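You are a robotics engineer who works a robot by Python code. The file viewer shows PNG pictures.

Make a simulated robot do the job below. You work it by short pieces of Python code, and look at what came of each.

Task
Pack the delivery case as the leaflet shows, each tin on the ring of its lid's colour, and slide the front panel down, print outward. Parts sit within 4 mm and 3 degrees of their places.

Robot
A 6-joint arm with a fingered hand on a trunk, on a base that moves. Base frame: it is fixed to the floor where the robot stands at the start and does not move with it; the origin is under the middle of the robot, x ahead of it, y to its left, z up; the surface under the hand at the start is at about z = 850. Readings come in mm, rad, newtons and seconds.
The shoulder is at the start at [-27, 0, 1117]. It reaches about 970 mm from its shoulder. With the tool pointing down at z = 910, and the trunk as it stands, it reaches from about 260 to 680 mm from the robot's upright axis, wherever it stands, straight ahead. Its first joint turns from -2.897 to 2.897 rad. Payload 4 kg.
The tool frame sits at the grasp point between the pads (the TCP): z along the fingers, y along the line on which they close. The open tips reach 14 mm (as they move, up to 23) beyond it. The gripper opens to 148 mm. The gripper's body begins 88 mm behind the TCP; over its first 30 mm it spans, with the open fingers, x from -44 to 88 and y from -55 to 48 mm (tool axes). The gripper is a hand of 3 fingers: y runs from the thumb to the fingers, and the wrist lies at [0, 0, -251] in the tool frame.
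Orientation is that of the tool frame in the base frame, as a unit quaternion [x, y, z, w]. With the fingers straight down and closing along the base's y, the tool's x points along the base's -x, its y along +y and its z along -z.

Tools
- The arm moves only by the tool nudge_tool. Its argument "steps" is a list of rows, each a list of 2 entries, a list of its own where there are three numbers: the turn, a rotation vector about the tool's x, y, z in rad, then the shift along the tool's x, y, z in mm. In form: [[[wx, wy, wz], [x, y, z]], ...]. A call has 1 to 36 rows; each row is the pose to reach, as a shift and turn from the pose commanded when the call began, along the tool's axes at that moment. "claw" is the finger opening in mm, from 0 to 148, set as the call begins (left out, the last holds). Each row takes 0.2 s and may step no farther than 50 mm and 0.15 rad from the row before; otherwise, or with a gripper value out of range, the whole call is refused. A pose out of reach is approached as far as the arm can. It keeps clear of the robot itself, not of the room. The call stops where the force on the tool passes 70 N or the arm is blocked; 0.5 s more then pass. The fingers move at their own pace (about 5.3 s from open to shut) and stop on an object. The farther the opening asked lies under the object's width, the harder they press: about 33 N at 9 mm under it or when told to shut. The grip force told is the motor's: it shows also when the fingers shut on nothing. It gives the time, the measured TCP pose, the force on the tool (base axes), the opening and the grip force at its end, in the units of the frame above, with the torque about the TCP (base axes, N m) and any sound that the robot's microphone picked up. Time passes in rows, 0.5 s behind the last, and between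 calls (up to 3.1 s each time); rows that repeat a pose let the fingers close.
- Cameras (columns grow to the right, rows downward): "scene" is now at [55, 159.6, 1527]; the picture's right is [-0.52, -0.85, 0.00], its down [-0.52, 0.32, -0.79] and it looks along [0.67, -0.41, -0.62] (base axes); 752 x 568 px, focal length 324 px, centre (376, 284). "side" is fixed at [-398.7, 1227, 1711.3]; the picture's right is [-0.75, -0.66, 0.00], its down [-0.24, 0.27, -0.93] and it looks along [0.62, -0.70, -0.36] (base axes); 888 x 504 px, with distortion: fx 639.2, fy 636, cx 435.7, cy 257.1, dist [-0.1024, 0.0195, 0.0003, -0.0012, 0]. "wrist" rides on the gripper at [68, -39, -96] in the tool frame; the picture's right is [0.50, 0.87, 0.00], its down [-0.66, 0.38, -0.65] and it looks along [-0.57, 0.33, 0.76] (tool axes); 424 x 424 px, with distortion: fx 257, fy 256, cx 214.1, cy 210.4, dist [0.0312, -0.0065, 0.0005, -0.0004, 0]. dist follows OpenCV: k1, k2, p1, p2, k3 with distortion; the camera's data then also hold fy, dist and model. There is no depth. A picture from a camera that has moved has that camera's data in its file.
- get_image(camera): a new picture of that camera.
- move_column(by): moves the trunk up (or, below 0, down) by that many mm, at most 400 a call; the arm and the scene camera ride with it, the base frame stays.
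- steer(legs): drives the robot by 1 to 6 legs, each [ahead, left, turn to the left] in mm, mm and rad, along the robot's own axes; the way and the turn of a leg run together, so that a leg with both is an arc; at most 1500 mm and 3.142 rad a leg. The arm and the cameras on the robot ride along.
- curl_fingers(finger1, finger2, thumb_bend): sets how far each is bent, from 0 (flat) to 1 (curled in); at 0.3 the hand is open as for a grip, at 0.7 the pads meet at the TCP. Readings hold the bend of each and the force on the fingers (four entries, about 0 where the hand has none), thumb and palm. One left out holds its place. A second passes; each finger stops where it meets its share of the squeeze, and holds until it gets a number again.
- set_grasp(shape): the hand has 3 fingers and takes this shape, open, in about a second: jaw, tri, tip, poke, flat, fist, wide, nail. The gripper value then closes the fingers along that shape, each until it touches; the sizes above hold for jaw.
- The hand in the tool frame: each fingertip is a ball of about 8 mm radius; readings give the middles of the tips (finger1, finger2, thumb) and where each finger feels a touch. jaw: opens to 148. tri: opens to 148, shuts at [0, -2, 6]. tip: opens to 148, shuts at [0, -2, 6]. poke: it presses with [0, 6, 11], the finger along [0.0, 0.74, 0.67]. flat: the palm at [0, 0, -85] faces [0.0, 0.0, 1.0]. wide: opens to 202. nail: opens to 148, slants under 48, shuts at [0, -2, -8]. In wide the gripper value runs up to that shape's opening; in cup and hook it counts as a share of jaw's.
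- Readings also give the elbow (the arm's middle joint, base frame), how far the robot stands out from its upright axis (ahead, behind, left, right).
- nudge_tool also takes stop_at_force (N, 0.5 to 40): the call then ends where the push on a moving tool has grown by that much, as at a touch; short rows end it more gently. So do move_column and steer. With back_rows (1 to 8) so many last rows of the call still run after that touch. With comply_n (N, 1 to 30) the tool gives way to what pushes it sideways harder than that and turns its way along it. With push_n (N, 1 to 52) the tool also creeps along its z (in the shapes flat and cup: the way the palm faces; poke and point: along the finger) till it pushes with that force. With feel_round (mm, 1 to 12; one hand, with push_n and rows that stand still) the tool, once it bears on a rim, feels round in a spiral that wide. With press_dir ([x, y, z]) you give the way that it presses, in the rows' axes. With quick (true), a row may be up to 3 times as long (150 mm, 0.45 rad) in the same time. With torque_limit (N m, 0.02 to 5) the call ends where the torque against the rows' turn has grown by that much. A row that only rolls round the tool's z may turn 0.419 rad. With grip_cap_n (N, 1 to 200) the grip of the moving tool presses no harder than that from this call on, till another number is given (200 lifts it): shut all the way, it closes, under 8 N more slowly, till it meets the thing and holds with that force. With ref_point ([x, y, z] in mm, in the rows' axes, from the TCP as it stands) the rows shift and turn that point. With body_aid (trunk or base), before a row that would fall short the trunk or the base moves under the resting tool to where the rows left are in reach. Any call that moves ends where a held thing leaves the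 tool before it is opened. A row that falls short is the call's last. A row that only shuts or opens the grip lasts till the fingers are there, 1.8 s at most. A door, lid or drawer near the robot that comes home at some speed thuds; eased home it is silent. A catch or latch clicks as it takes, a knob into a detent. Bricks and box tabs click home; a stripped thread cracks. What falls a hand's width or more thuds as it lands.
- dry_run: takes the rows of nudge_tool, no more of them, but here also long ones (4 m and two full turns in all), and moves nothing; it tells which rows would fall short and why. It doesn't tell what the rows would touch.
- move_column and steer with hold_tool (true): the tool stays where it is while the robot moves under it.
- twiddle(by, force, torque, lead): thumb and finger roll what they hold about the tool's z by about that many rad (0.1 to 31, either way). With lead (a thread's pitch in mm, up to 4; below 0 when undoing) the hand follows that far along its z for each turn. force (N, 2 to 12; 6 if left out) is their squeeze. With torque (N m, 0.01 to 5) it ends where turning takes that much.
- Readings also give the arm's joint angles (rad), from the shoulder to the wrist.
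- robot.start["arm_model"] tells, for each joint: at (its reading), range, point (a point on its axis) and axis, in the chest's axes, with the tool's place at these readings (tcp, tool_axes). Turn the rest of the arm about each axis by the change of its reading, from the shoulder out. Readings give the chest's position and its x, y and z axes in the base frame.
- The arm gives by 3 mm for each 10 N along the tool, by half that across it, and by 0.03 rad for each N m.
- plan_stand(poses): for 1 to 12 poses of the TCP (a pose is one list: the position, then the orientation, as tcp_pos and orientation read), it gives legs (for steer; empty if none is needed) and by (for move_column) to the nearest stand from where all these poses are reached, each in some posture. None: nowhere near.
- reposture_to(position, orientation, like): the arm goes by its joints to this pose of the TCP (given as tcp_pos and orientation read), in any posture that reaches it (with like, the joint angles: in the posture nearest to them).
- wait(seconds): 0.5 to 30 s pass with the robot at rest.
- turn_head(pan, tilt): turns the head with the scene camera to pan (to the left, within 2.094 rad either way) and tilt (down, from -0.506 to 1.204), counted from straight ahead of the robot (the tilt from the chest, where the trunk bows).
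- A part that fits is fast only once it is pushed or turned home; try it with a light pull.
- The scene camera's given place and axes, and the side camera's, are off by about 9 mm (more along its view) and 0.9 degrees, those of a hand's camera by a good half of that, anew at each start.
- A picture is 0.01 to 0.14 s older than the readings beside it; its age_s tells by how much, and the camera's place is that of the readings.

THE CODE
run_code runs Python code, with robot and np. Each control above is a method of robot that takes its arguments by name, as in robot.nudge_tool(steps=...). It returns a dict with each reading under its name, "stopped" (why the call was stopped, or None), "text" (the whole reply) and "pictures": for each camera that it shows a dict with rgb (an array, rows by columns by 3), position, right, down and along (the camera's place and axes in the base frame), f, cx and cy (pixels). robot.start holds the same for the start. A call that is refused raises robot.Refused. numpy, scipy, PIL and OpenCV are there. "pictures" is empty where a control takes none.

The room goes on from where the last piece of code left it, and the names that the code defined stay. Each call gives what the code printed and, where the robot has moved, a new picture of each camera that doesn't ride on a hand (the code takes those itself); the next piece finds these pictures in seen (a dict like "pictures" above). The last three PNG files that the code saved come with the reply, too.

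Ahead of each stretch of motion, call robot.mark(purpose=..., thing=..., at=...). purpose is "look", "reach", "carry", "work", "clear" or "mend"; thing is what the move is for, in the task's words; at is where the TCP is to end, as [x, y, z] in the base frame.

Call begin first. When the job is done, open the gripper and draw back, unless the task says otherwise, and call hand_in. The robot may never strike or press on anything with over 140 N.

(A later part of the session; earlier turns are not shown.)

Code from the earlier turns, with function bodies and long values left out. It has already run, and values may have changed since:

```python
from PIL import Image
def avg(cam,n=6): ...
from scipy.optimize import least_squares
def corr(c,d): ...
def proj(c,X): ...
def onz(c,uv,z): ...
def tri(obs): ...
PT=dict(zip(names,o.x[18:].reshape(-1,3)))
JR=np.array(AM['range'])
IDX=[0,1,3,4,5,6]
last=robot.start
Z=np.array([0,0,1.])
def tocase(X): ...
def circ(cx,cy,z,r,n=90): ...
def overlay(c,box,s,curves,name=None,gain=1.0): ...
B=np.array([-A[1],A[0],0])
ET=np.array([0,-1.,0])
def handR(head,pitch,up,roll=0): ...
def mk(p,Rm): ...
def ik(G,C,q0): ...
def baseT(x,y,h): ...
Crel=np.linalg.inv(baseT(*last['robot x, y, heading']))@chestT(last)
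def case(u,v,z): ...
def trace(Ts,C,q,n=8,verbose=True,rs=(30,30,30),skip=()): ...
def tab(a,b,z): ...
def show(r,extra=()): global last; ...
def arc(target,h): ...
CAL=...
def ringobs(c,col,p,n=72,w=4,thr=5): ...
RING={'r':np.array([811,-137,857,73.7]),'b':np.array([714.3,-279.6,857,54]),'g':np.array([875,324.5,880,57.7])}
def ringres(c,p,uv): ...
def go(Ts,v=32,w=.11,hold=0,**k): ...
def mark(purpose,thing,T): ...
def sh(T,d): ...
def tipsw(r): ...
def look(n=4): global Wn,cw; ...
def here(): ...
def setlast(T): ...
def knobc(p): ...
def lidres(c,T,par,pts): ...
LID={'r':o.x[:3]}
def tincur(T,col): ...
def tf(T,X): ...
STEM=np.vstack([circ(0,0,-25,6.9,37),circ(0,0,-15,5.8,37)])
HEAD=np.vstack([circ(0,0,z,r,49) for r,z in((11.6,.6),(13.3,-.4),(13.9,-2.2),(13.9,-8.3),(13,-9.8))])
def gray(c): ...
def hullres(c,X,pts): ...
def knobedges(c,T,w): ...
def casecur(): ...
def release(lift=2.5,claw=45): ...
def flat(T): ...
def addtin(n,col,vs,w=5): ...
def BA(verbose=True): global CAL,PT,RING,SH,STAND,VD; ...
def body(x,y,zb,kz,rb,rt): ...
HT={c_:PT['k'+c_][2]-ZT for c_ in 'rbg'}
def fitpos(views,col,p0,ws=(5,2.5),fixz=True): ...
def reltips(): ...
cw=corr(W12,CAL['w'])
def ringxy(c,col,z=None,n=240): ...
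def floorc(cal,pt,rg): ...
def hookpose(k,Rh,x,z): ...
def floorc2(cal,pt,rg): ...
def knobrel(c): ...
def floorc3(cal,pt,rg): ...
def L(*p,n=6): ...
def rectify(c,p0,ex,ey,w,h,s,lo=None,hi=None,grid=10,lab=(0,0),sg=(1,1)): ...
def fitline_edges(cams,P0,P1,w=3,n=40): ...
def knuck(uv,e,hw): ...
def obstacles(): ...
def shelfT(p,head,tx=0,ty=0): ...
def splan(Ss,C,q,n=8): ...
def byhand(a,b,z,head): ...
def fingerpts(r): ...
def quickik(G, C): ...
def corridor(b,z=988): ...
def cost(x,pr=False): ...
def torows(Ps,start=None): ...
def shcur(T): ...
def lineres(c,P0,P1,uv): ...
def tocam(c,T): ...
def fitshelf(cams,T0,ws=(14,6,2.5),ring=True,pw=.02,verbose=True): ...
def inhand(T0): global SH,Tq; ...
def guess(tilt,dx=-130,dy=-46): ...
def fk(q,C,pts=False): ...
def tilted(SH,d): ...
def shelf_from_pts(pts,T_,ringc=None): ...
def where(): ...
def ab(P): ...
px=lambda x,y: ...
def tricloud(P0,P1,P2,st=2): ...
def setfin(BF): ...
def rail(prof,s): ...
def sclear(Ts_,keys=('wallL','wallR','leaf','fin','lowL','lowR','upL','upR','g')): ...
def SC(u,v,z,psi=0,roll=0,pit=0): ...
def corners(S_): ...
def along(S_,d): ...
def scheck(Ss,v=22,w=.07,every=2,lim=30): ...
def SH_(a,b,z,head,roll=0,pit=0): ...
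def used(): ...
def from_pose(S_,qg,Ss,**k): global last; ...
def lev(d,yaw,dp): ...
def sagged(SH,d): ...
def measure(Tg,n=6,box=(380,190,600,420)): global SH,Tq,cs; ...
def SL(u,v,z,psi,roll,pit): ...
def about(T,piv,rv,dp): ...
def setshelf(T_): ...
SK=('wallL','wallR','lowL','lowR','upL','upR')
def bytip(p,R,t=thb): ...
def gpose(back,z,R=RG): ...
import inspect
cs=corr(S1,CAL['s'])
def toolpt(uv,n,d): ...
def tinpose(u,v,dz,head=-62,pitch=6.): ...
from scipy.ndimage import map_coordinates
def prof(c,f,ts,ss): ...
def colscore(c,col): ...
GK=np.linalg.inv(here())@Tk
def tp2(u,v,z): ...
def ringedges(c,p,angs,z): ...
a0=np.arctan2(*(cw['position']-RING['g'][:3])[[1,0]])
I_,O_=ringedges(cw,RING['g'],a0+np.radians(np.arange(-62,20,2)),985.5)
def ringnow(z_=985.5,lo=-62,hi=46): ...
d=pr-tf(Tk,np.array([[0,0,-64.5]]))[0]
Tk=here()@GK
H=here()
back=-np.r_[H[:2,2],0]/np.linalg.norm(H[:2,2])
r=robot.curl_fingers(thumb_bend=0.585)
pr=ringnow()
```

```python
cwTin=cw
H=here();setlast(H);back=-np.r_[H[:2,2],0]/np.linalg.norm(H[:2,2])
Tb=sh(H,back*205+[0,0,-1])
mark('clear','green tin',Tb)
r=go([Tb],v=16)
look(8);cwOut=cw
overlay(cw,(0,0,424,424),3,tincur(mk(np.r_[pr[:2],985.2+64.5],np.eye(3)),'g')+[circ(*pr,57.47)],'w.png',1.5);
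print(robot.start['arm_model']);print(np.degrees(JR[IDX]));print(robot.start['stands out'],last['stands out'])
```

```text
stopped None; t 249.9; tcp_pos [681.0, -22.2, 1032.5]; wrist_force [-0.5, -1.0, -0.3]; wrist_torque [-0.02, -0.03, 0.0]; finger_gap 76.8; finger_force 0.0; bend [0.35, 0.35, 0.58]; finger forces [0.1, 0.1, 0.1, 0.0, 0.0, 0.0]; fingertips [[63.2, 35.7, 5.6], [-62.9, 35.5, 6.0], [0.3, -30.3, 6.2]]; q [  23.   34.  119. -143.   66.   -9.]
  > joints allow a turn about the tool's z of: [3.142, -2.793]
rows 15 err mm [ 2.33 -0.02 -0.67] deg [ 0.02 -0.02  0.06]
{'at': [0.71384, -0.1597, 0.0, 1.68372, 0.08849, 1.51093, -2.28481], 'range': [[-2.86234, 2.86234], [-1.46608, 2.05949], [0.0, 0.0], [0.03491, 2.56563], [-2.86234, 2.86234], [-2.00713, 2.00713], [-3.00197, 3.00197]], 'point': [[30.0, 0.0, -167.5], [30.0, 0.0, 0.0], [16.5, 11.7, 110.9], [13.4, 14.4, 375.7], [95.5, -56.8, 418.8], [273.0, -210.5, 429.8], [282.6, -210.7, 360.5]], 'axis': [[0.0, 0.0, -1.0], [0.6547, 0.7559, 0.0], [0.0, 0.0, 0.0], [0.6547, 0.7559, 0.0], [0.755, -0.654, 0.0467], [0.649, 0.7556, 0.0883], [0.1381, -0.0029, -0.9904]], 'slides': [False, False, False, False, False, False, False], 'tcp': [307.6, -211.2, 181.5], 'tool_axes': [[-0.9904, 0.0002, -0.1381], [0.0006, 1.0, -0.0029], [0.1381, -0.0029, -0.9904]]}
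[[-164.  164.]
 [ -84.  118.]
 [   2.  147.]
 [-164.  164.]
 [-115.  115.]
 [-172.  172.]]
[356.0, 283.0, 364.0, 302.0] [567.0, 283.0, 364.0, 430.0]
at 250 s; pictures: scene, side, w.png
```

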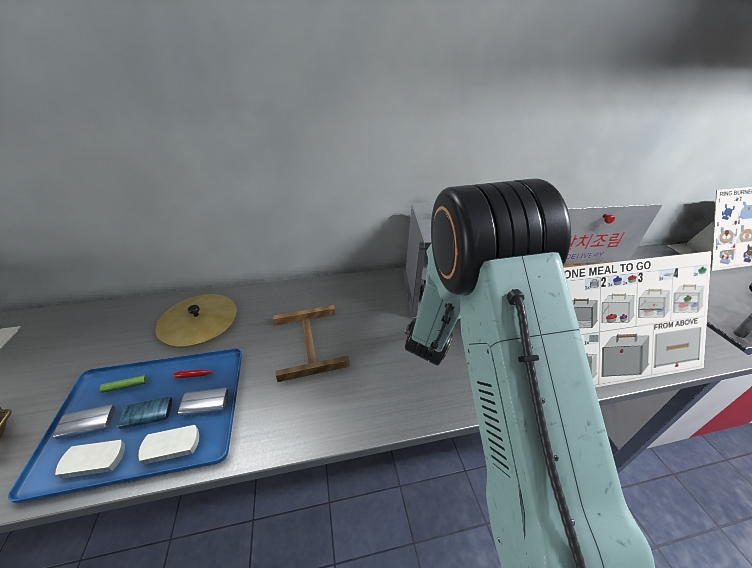

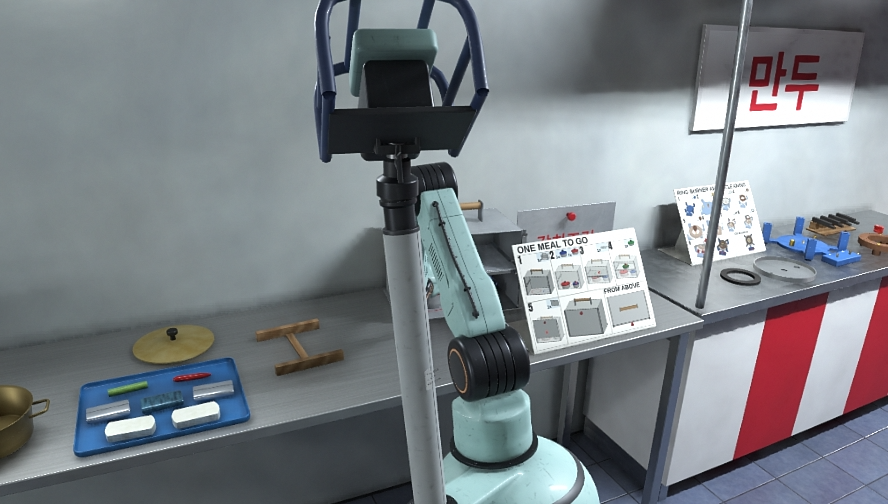

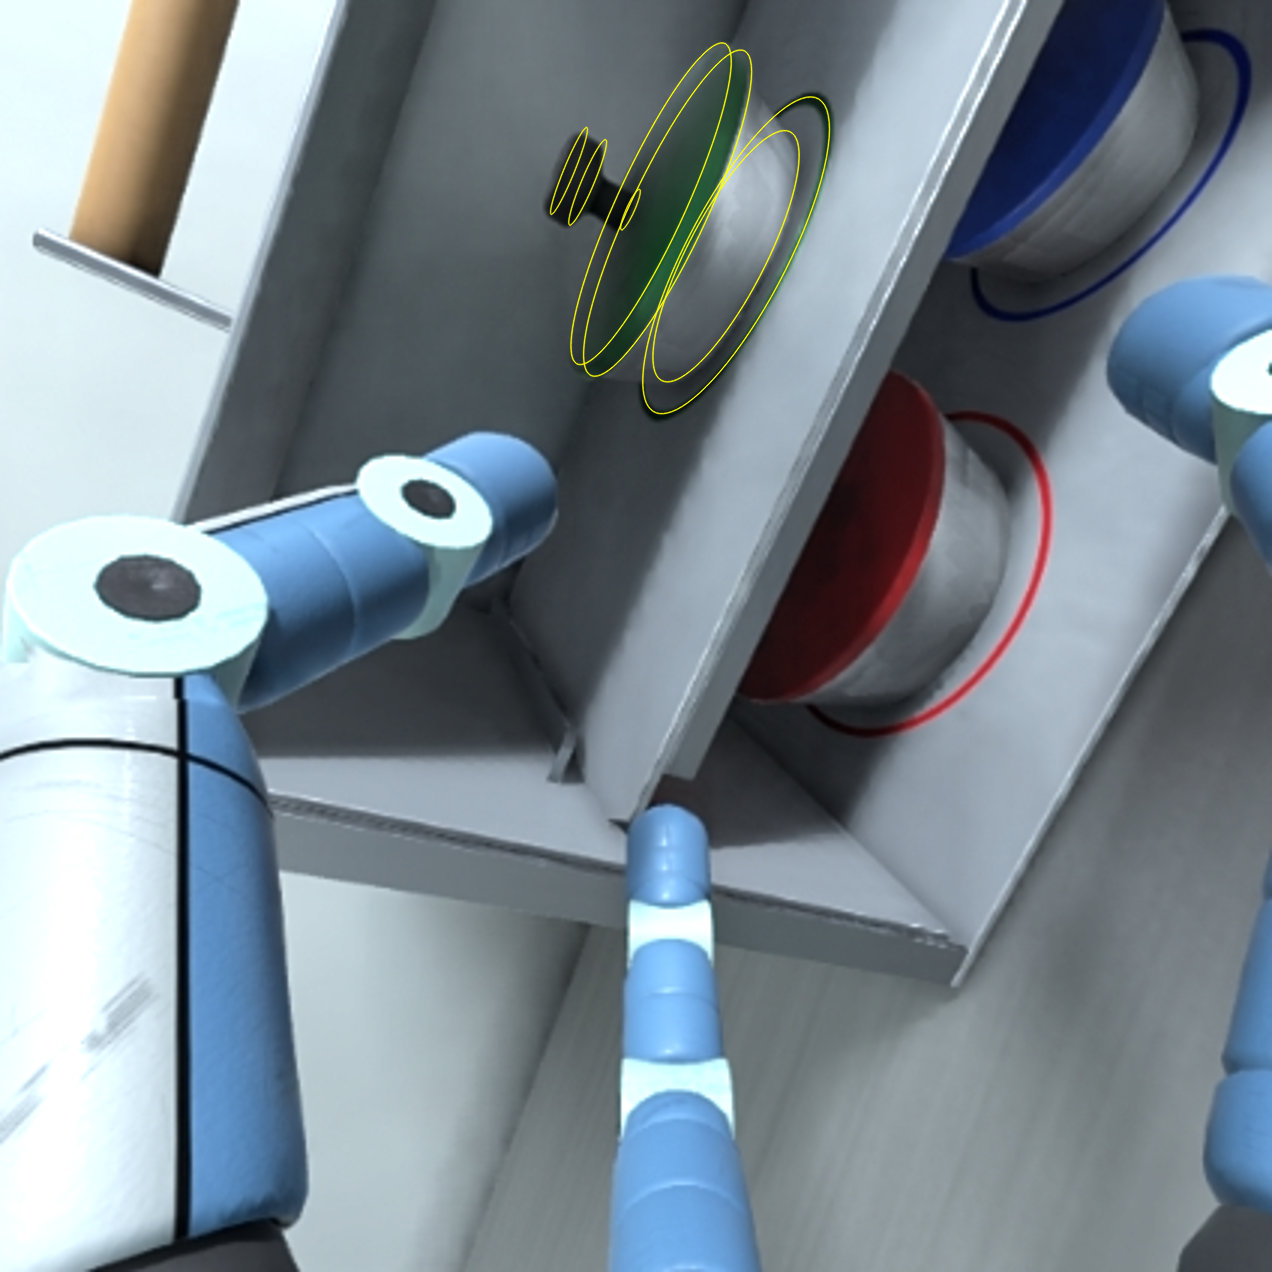

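```python
def gedges(c,X,w=3,thr=3):
    # edge points near the projected curve X (colour gradient)
    im=c['rgb'].astype(float);uv=proj(c,X);t=np.gradient(uv,axis=0);nr=np.c_[t[:,1],-t[:,0]];nr/=np.linalg.norm(nr,axis=1)[:,None];ds=np.arange(-w-1,w+1.01,.25);out=[]
    for a,b in zip(uv,nr):
        q=a+ds[:,None]*b-.5
        if q.min()<1 or q[:,0].max()>im.shape[1]-2 or q[:,1].max()>im.shape[0]-2: continue
        v=np.array([map_coordinates(im[...,j],[q[:,1],q[:,0]],order=1) for j in range(3)]);d=np.linalg.norm(v[:,4:]-v[:,:-4],axis=0);i=d.argmax()
        if d[i]<thr or i in(0,len(d)-1): continue
        ww=np.maximum(d-.6*d[i],0)*(abs(np.arange(len(d))-i)<=5);out.append(a+b*(ww@ds[2:-2])/ww.sum())
    return np.array(out).reshape(-1,2)
for c_ in (cwTin,cwOut):
    if c_ is cwOut:
        uv=ringobs(c_,'k',np.r_[pr,57.47],n=240,w=4);o=least_squares(lambda x:ringres(c_,np.r_[x,985.5,57.47],uv),pr[:2],loss='cauchy',f_scale=.3);prr=np.r_[o.x,985.5];print('ring',len(uv),tocase(prr),np.median(abs(o.fun)))
    else: prr=pr
    p=np.r_[prr[:2],985.2+64.5]
    for it in range(3):
        eh,es=knobedges(c_,mk(p,np.eye(3)),4)
        a0=np.arctan2(*(c_['position']-p)[[1,0]]);an=a0+np.radians(np.arange(-85,85,3));X=np.c_[p[0]+55.74*np.cos(an),p[1]+55.74*np.sin(an),np.full(len(an),p[2]-35.55)]
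        e=gedges(c_,X,3)
        o=least_squares(lambda x:np.r_[lidres(c_,mk(x,np.eye(3)),LID['g'],e),hullres(c_,HEAD+x,eh),hullres(c_,STEM+x,es)],p,loss='cauchy',f_scale=.5);p=o.x
    print('tin',tocase(p),'off',tocase(p)-tocase(prr),len(e),np.median(abs(o.fun)))
zs=np.arange(969,989,.5)
print(list(zip(zs.tolist(),prof(cwOut,lambda z,v:case(7.5,v,z),zs,np.linspace(-30,30,30)).round().tolist())))
for col in 'rb':
    p=fitpos([cwOut],col,np.r_[RING[col][:2],859+HT[col]+1.3],ws=(3,1.5));q_=ringxy(cwOut,col);print(col,p[:2]-q_)
```

```text
tin [[ 117.94    0.33 1050.61]] off [[-1.01  1.26 65.11]] 50 0.3555990112150794
ring 75 [[118.99  -0.21 985.5 ]] 0.07767974181062645
tin [[ 122.92   -0.35 1049.06]] off [[ 3.93 -0.14 63.56]] 56 0.13707006776186853
[(969.0, 25.0), (969.5, 25.0), (970.0, 24.0), (970.5, 24.0), (971.0, 27.0), (971.5, 37.0), (972.0, 52.0), (972.5, 64.0), (973.0, 68.0), (973.5, 68.0), (974.0, 68.0), (974.5, 68.0), (975.0, 68.0), (975.5, 67.0), (976.0, 67.0), (976.5, 67.0), (977.0, 67.0), (977.5, 67.0), (978.0, 67.0), (978.5, 66.0), (979.0, 65.0), (979.5, 65.0), (980.0, 74.0), (980.5, 100.0), (981.0, 133.0), (981.5, 140.0), (982.0, 123.0), (982.5, 112.0), (983.0, 109.0), (983.5, 109.0), (984.0, 110.0), (984.5, 119.0), (985.0, 137.0), (985.5, 148.0), (986.0, 143.0), (986.5, 137.0), (987.0, 136.0), (987.5, 136.0), (988.0, 136.0), (988.5, 136.0)]
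[ 811.68 -137.84  943.94] [44] 0.05578497293522462
ring 138 [0.28 0.09] 0.02
r [0.6 2.1]
[ 716.03 -281.39  937.56] [36] 0.031500444185503296
ring 125 [0.4  0.28] 0.09
b [-0.58 -0.86]
at 250 s; pictures: none, as the robot has not moved
```

```python
c_=cwOut
p=np.r_[prr[:2],1050.5]
for it in range(3):
    eh,es=knobedges(c_,mk(p,np.eye(3)),4)
    a0=np.arctan2(*(c_['position']-p)[[1,0]]);an=a0+np.radians(np.arange(-100,100,3));X=np.c_[p[0]+55.74*np.cos(an),p[1]+55.74*np.sin(an),np.full(len(an),p[2]-35.55)]
    e=gedges(c_,X,3)
    o=least_squares(lambda x:np.r_[lidres(c_,mk(np.r_[x,p[2]],np.eye(3)),LID['g'],e),hullres(c_,HEAD+np.r_[x,p[2]],eh),hullres(c_,STEM+np.r_[x,p[2]],es)],p[:2],loss='cauchy',f_scale=.5);p[:2]=o.x
print('tin',tocase(p),'off',tocase(p)-tocase(prr),len(e),np.median(abs(o.fun)))
p0=case(117.94,0.33+.7,1050.6)
def tc(p): return knobc(p)+[circ(p[0],p[1],p[2]-35.55,55.74),circ(p[0],p[1],p[2]-64,45.7)]
a_=overlay(c_,(170,5,290,145),8,[],None,2.2);b_=overlay(c_,(170,5,290,145),8,tc(p0)+[circ(*prr,57.47)],None,2.2)
Image.fromarray(np.hstack([a_,b_])).save('w.png')
overlay(cwTin,(0,0,424,424),3,tc(case(117.94,0.33,1050.6)),'w2.png',1.8);
```

```text
tin [[ 118.45    1.   1050.5 ]] off [[-0.54  1.22 65.  ]] 63 0.22076259208297028
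at 250 s; pictures: w.png, w2.png
```

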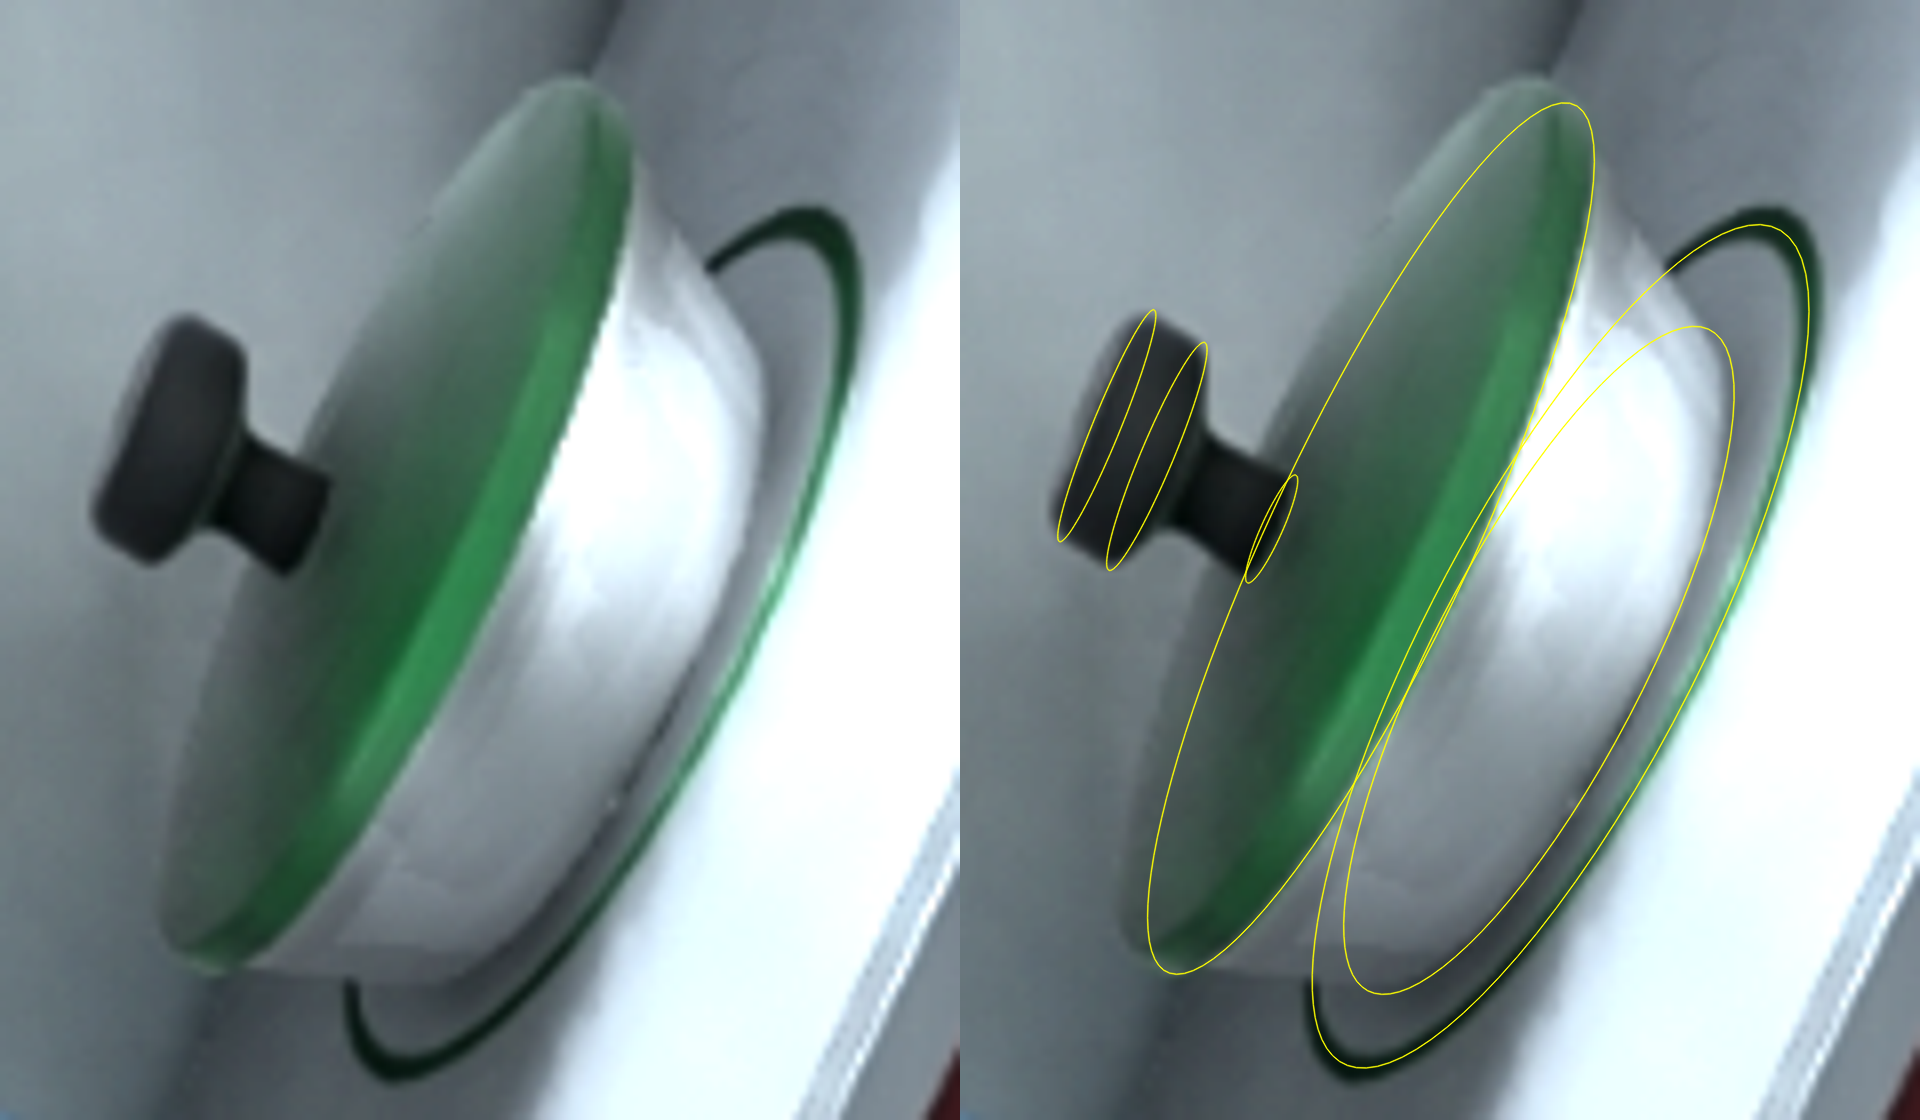

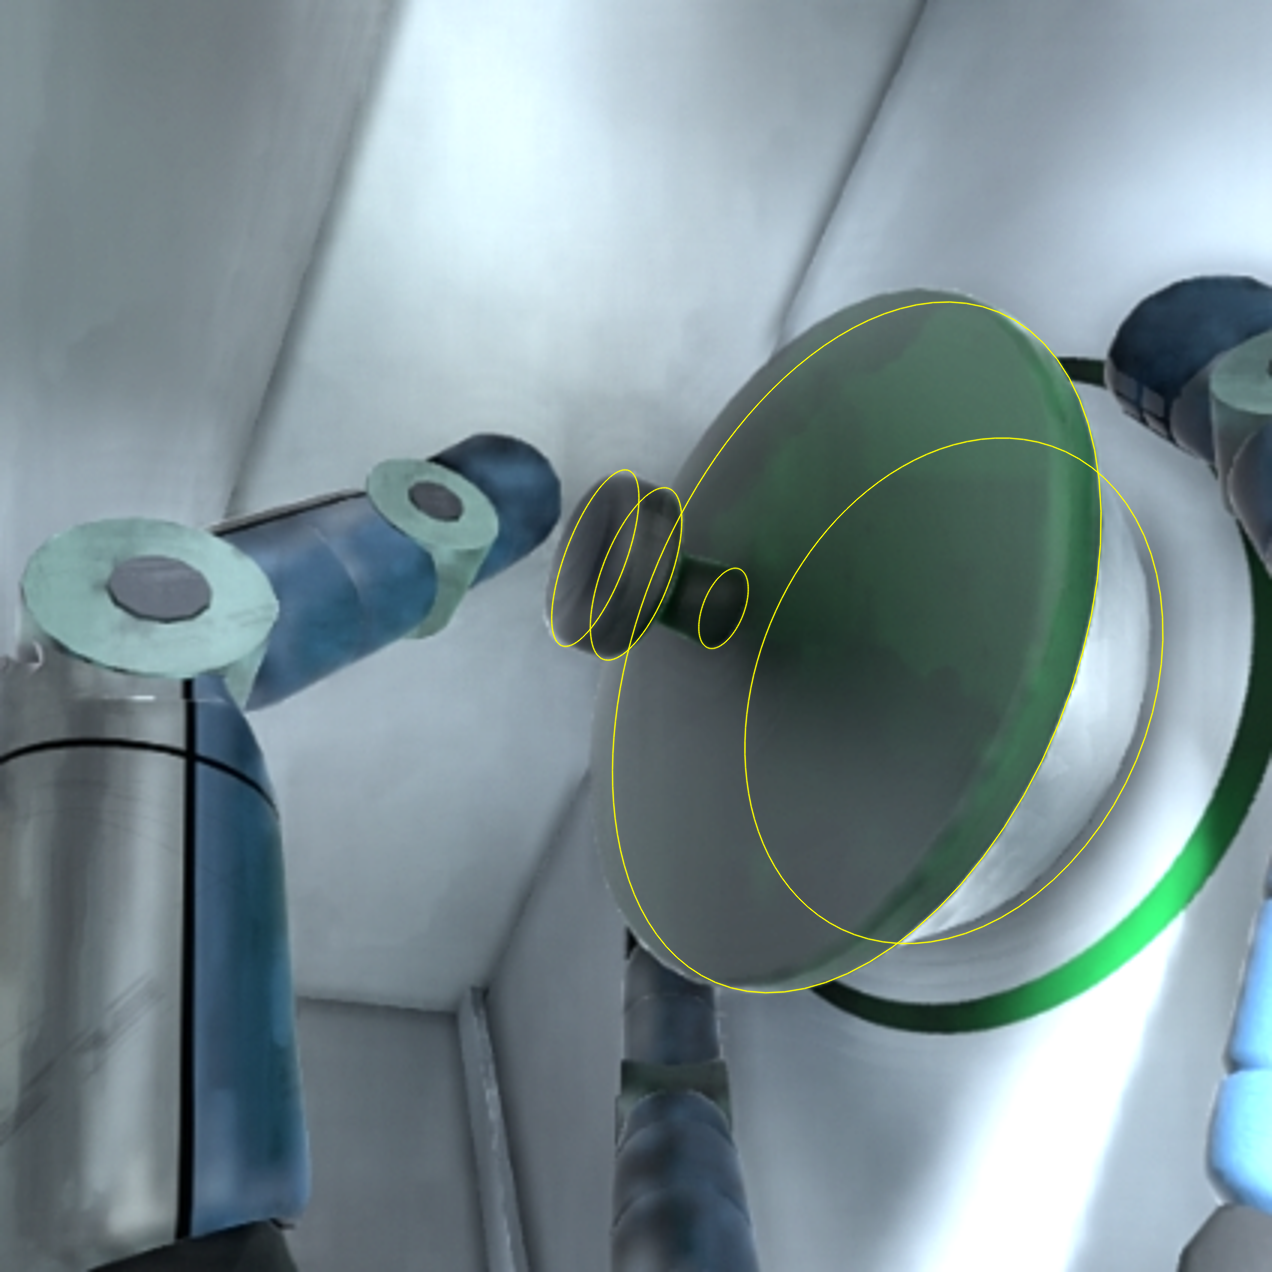

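```python
D2=avg('side',16);cd2=corr(D2,CAL['d']);S2=avg('scene',16);cs2=corr(S2,CAL['s'])
a_=overlay(cs,(595,206,623,232),20,[],None,1.2);b_=overlay(cd2,(557,203,585,229),20,[],None,1.2);c_=overlay(cs2,(663,352,691,378),20,[],None,1.)
Image.fromarray(np.hstack([a_,b_,c_])).save('w.png')
overlay(cs,(520,190,720,330),7,[],'s.png',1.2)
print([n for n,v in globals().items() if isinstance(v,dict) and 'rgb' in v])
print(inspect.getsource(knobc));print({k_:np.round(v,1).tolist() for k_,v in PT.items()})
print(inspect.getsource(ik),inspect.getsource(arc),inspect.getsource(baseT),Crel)
```

```text
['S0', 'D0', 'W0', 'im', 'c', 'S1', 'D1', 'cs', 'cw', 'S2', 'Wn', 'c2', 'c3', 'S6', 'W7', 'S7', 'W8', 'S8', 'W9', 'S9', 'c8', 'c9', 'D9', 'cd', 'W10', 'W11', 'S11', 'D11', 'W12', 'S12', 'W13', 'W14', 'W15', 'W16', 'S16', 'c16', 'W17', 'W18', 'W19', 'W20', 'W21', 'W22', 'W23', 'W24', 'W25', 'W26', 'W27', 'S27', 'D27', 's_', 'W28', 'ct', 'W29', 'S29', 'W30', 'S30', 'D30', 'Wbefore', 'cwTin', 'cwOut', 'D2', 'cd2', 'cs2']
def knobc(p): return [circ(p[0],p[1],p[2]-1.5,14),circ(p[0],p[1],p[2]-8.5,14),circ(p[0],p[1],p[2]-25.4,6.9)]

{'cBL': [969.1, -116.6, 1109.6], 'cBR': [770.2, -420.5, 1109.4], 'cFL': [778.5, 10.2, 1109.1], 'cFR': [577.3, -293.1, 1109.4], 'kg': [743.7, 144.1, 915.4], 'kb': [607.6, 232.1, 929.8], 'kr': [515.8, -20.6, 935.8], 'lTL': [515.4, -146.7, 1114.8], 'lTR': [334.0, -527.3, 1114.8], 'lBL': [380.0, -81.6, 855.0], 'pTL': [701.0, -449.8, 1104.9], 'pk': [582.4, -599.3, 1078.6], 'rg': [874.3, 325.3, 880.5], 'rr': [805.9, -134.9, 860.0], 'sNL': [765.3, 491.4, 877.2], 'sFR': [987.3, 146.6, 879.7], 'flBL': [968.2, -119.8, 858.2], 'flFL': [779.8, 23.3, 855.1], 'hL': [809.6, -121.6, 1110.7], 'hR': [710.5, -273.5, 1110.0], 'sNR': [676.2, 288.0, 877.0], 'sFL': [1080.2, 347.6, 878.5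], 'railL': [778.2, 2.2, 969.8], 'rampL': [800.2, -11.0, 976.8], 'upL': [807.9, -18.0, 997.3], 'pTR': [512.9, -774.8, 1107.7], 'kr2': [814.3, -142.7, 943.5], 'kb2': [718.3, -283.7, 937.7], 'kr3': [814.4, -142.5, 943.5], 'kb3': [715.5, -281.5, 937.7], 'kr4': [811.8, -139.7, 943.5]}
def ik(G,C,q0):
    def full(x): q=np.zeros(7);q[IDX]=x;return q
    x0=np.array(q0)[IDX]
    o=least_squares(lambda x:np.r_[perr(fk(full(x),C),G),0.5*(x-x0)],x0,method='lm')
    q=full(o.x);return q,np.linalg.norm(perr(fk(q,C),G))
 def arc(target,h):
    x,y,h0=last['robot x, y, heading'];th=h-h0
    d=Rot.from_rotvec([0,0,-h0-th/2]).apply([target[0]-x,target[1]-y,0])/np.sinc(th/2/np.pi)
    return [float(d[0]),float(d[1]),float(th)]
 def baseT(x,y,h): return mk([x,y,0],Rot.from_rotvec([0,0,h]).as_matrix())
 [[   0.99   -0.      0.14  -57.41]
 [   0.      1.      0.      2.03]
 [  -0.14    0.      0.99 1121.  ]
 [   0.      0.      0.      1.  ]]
at 250 s; pictures: w.png, s.png
```

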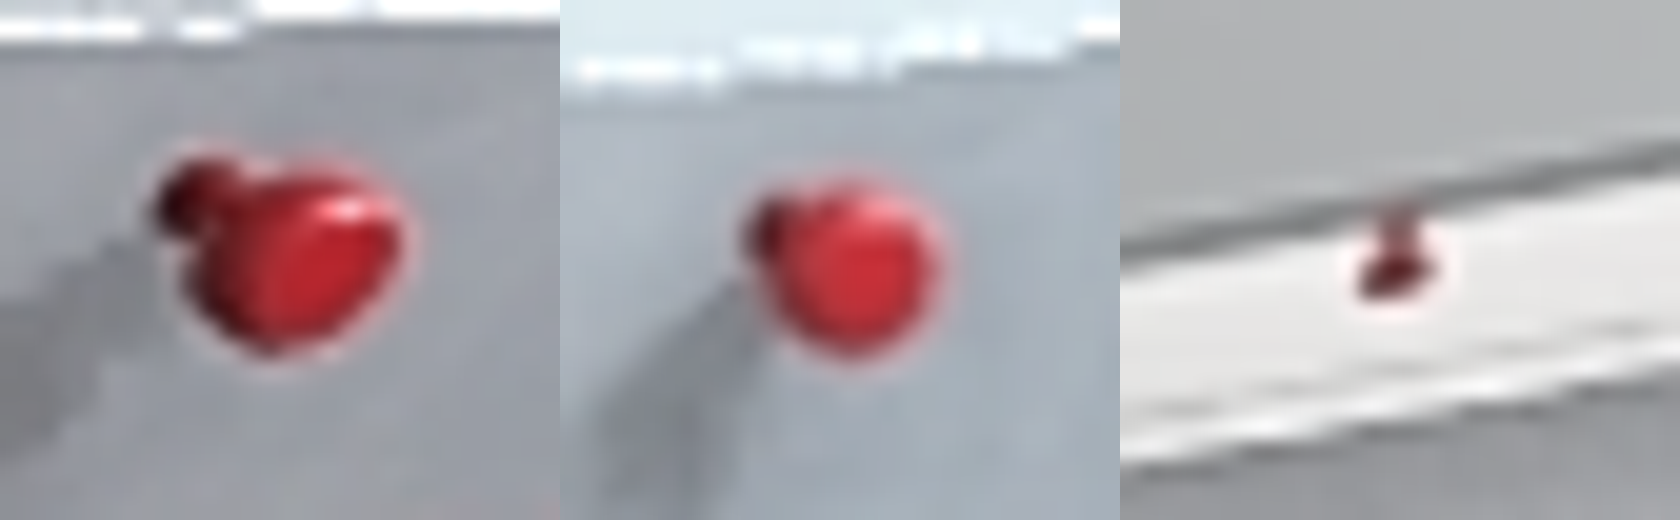

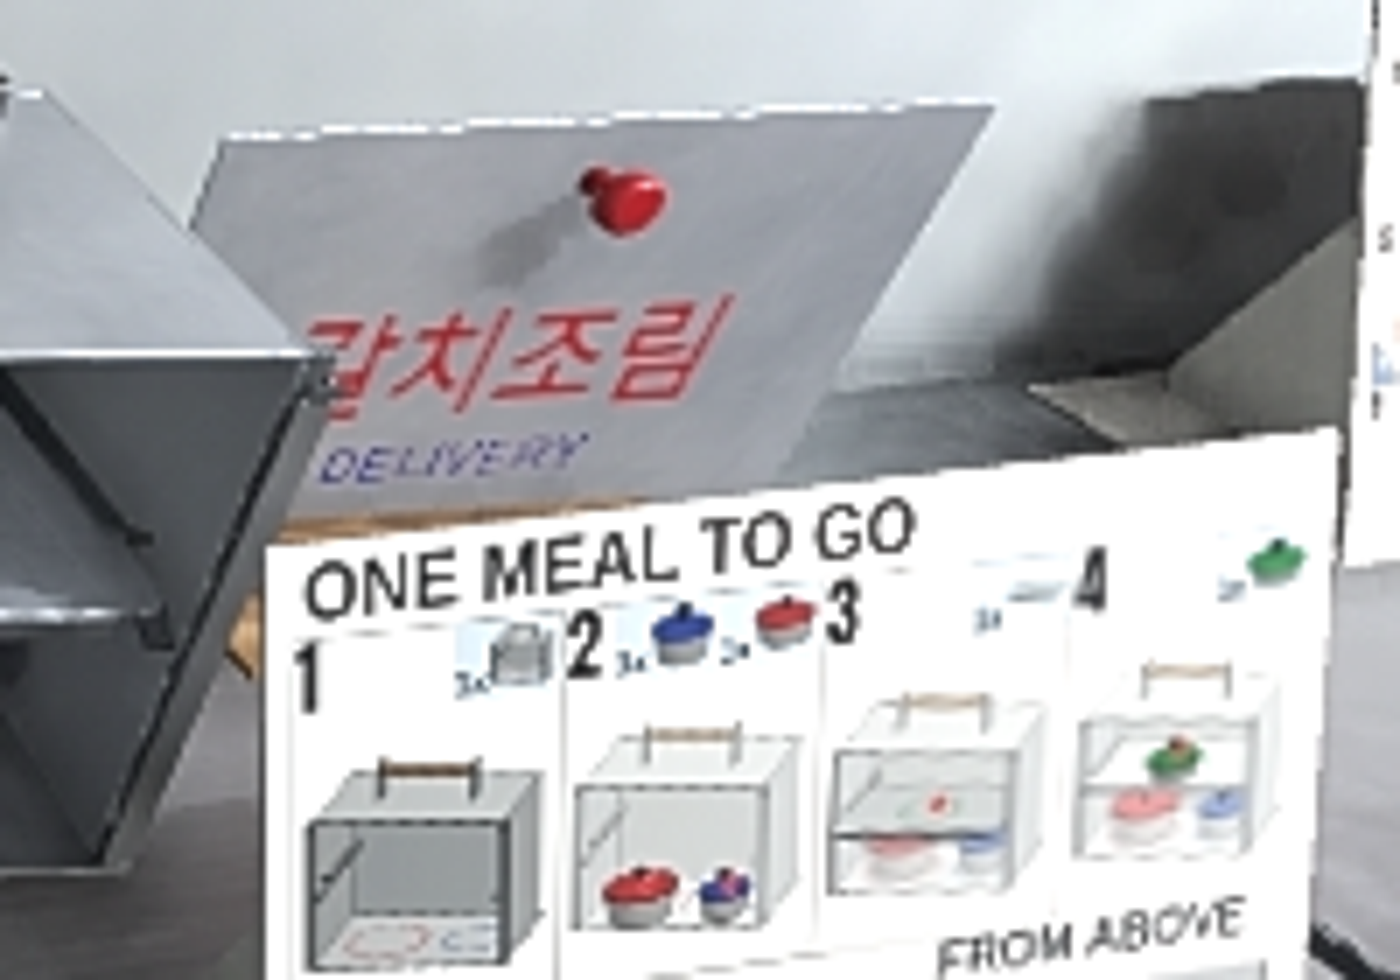

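```python
overlay(cd2,(560,250,888,504),4,[],'d.png',1.4);overlay(cs,(540,250,752,520),4.5,[],'s.png',1.5)
for nm,uv in dict(tabcorner=(1405,642),cnt0=(1408,630),cnt1=(1770,543),pole=(1402,614)).items(): print(nm,ab(onz(cd2,np.array(uv)/2,851)))
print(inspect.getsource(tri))
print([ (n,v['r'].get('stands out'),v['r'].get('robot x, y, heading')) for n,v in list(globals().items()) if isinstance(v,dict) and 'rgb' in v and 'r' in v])
```

```text
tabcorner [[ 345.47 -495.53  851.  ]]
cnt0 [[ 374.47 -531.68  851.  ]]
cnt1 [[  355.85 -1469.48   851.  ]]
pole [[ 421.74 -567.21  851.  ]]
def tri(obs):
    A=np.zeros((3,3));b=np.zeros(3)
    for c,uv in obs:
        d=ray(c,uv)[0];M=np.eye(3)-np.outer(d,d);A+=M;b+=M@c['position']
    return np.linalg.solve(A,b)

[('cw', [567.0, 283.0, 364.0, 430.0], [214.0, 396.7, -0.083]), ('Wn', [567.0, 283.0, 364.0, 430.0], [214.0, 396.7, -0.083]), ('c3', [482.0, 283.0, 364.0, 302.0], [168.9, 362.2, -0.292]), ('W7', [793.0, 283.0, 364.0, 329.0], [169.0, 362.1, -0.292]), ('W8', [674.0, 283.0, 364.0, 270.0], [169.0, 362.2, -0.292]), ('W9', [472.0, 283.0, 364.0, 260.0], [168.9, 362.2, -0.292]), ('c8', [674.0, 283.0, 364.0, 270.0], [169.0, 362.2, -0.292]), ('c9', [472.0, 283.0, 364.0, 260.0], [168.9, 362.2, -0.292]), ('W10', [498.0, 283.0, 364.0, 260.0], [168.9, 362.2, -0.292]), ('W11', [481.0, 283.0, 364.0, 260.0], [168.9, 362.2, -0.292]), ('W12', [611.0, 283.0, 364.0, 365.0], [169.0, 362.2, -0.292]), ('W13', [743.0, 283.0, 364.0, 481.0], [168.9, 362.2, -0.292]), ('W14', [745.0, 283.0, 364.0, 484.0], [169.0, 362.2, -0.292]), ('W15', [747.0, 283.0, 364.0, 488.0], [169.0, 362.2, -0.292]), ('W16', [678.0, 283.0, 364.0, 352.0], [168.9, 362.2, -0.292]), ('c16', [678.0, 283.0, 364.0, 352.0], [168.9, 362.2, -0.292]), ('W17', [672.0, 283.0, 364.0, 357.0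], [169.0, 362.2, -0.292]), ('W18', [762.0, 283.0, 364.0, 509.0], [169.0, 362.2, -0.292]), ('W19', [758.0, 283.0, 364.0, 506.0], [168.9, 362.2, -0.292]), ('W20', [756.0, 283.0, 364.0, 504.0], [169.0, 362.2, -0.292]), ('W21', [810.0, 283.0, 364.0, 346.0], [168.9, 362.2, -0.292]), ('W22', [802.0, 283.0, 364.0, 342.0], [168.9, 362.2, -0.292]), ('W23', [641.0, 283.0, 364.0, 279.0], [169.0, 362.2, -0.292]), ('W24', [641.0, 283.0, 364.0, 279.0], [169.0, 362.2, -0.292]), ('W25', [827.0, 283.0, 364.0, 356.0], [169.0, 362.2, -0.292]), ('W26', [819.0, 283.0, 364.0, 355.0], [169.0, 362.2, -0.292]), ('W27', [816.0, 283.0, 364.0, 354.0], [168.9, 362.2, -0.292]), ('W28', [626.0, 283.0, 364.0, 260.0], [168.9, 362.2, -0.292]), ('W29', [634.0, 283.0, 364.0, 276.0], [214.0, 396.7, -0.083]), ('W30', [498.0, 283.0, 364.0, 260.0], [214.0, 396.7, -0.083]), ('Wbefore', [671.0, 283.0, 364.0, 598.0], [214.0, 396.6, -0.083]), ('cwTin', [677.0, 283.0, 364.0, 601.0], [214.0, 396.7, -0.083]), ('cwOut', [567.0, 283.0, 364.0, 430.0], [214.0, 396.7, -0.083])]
at 250 s; pictures: d.png, s.png
```

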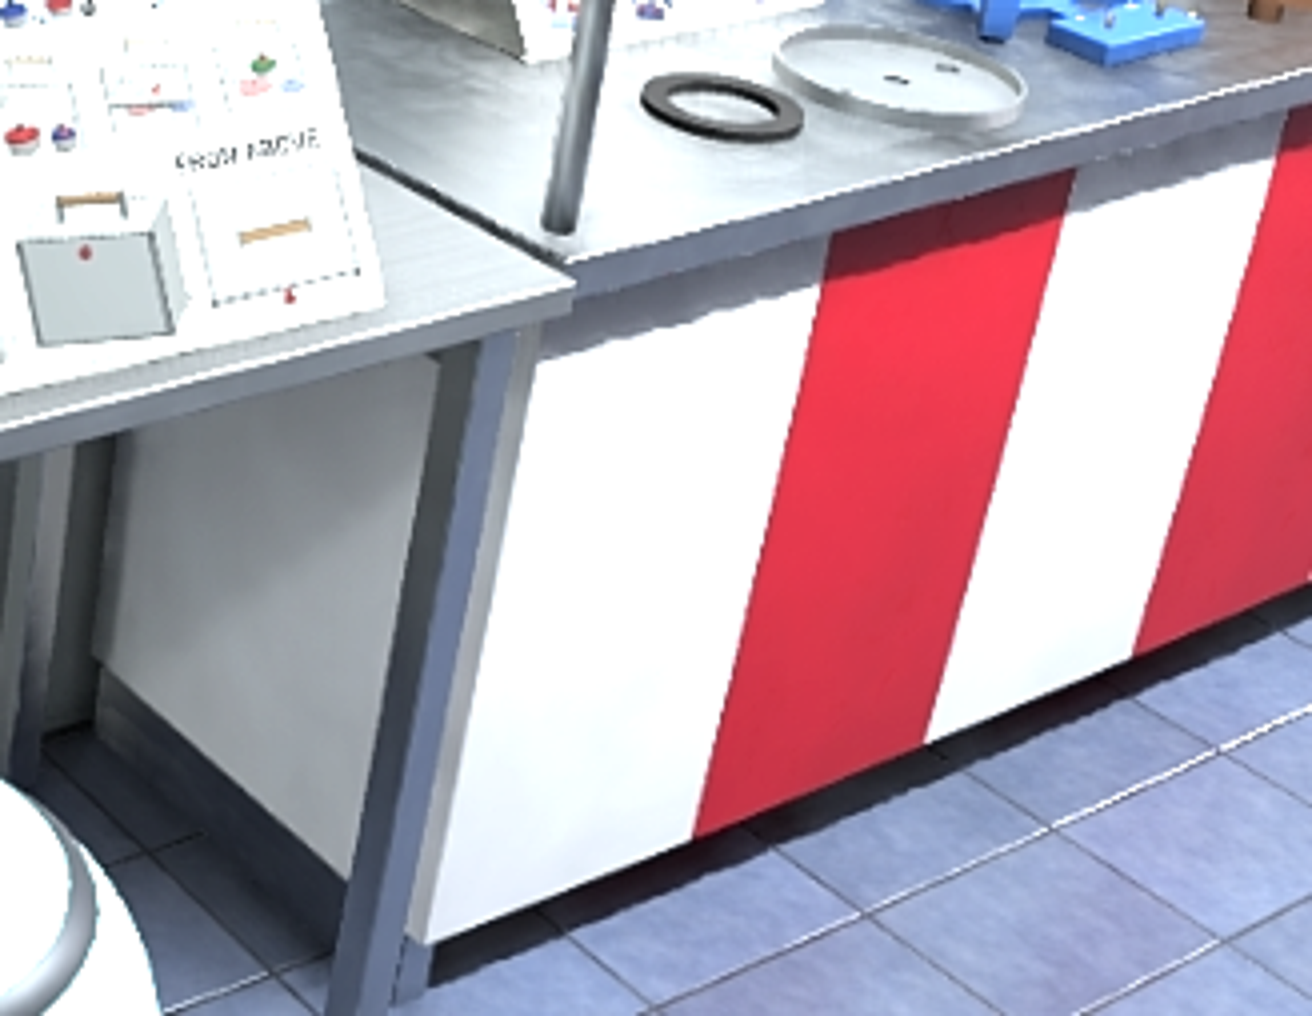

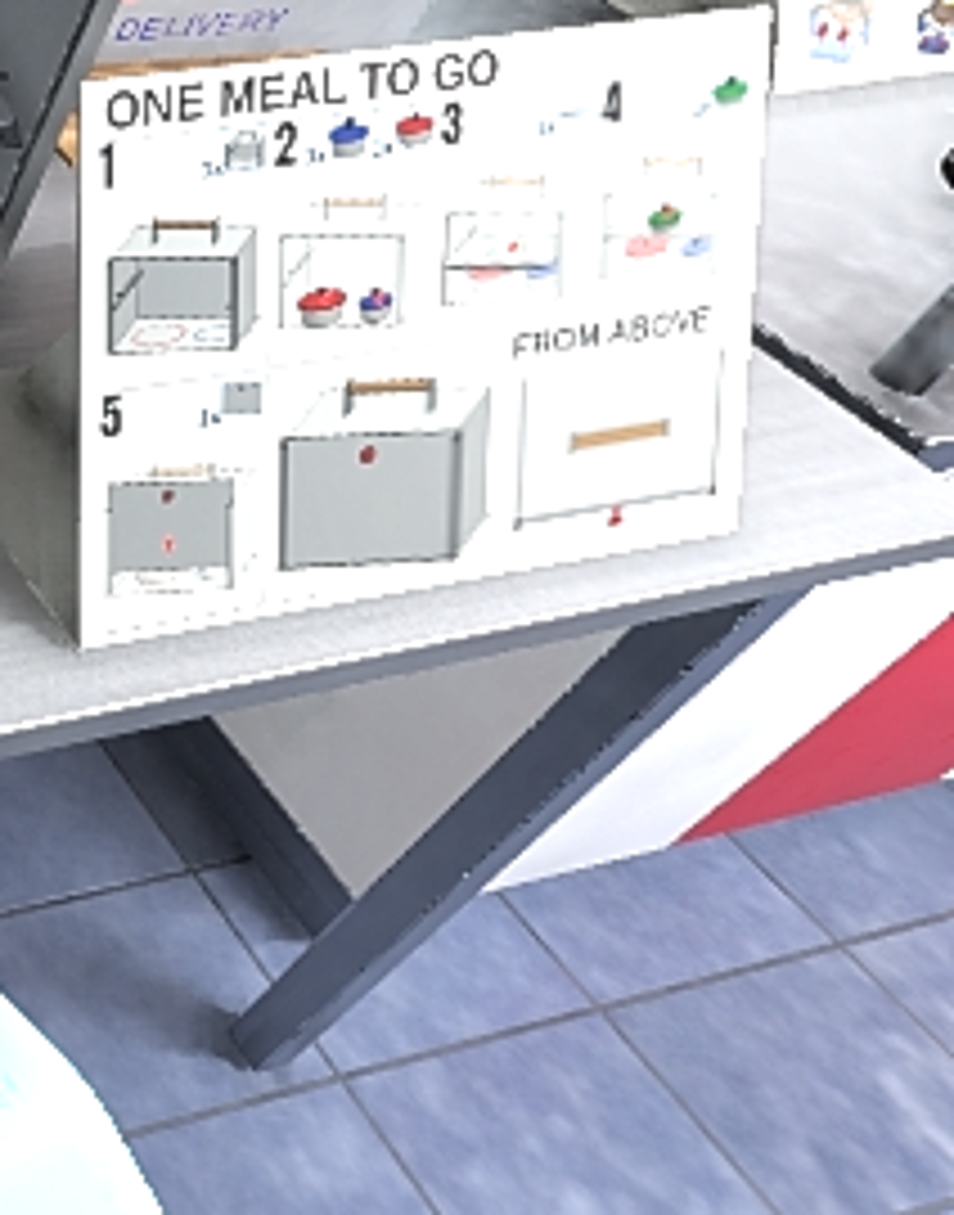

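```python
print('leg',ab(onz(cs,np.array([540+255/4.5,250+1068/4.5]),0)),ab(onz(cs,np.array([540+290/4.5,250+1062/4.5]),0)))
print('leaf',ab(PT['lTL']),ab(PT['lTR']),'knob',ab(PT['pk']),ab(PT['pTL']),ab(PT['pTR']))
hP=-29.8;NP=np.array([np.cos(np.radians(hP)),np.sin(np.radians(hP)),0])
K0=PT['pk']+NP*30   # knob root on the panel face
tipc=np.array([0,0,6.])
def kpose(root,n0,head,pitch,dz=0):
    d=np.array([np.cos(np.radians(head)),np.sin(np.radians(head)),0]);return bytip(root-d*n0+Z*dz,handR(head,pitch,ET),tipc)
seq=[kpose(K0,150,hP,17,112),kpose(K0,60,hP,20,18),kpose(K0,14,hP,20),kpose(K0,12,hP,12,45),kpose(K0,40,hP-2,2,130),kpose(K0+B*20,130,-33.4,0,270),kpose(case(-3,-200,1360),9,-33.4,0),kpose(case(-3,0,1345),9,-33.4,0),kpose(case(-3,0,1083),9,-33.4,0),kpose(case(-3,0,1083),120,-33.4,0)]
for a_,b_,h_ in((40,-325,-26),(40,-340,-26)):
    xy=tab(a_,b_,0);BT=baseT(xy[0],xy[1],np.radians(h_));print(a_,b_,xy)
    q0,e=ik(seq[0],BT@Crel,np.array(last['joint angles']));print(np.degrees(q0[IDX]).round(),e)
    trace(seq,BT@Crel,q0,6,rs=(20,20,20),skip=SK+('g',))
B0=baseT(*last['robot x, y, heading']);M=B0@np.linalg.inv(BT)
setlast(here())
print(robot.dry_run(steps=torows([M@t for t in seq]))['text'])
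print(ab((M@seq[0])[:3,3]))
```

```text
leg [[ 383.94 -454.87    0.  ]] [[ 381.6  -491.77    0.  ]]
leaf [[ 529.41   83.04 1114.78]] [[ 524.33 -338.56 1114.77]] knob [[ 780.12 -299.75 1078.64]] [[ 825.04 -114.26 1104.9 ]] [[ 790.63 -488.24 1107.73]]
40 -325 [-100.01 -311.81    0.  ]
[  -9.    6.  119. -152.   28.  -23.] 0.0013386518393027707
1 [  -7.   25.  104. -158.   28.  -17.] err 0.0 min5 28 step 3  {'leaf': 18}
2 [  -6.   32.   94. -158.   25.  -17.] err 0.0 min5 25 step 2  {'leaf': 6}
3 [  -6.   30.   96. -162.   33.  -14.] err 0.0 min5 27 step 1  {'leaf': 7}
4 [  -8.   23.  101. -159.   42.  -16.] err 0.0 min5 35 step 2  {'leaf': 18}
5 [ -16.    2.  108. -139.   36.  -37.] err 0.0 min5 36 step 5  {}
6 [ -45.   13.   95. -111.   58.  -63.] err 0.0 min5 40 step 7  {}
7 [-56.  44.  47. -99.  64. -85.] err 0.0 min5 60 step 12  {}
8 [ -54.   58.   63. -113.   70.  -52.] err 0.0 min5 65 step 8  {'case': 3, 'leaf': 6}
9 [ -63.   52.   78. -109.   80.  -46.] err 0.0 min5 72 step 3  {'case': 21, 'leaf': 7}
40 -340 [-106.3  -325.42    0.  ]
[ -11.    6.  118. -148.   29.  -26.] 0.0015633472175692433
1 [  -8.   25.  104. -155.   29.  -19.] err 0.0 min5 29 step 3  {'leaf': 18}
2 [  -7.   32.   94. -155.   26.  -20.] err 0.0 min5 26 step 2  {'leaf': 6}
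3 [  -7.   30.   95. -159.   33.  -16.] err 0.0 min5 27 step 1  {'leaf': 7}
4 [  -9.   23.  101. -157.   42.  -18.] err 0.0 min5 35 step 2  {'leaf': 18}
5 [ -18.    3.  107. -136.   38.  -40.] err 0.0 min5 38 step 5  {}
6 [ -47.   14.   92. -110.   59.  -64.] err 0.0 min5 41 step 6  {}
7 [-57.  47.  40. -98.  65. -88.] err 0.0 min5 61 step 14  {}
8 [ -54.   60.   58. -112.   70.  -54.] err 0.0 min5 65 step 8  {'case': 3, 'leaf': 6}
9 [ -63.   54.   74. -108.   80.  -48.] err 0.0 min5 72 step 3  {'case': 21, 'leaf': 7}
every row is in reach
fingertips at the last pose, as now bent (base frame): [[745.0, 817.0, 1048.0], [772.0, 940.0, 1048.0], [759.0, 878.0, 1114.0]]
[[ 582.39  720.4  1192.39]]
at 250 s; pictures: scene, side
```

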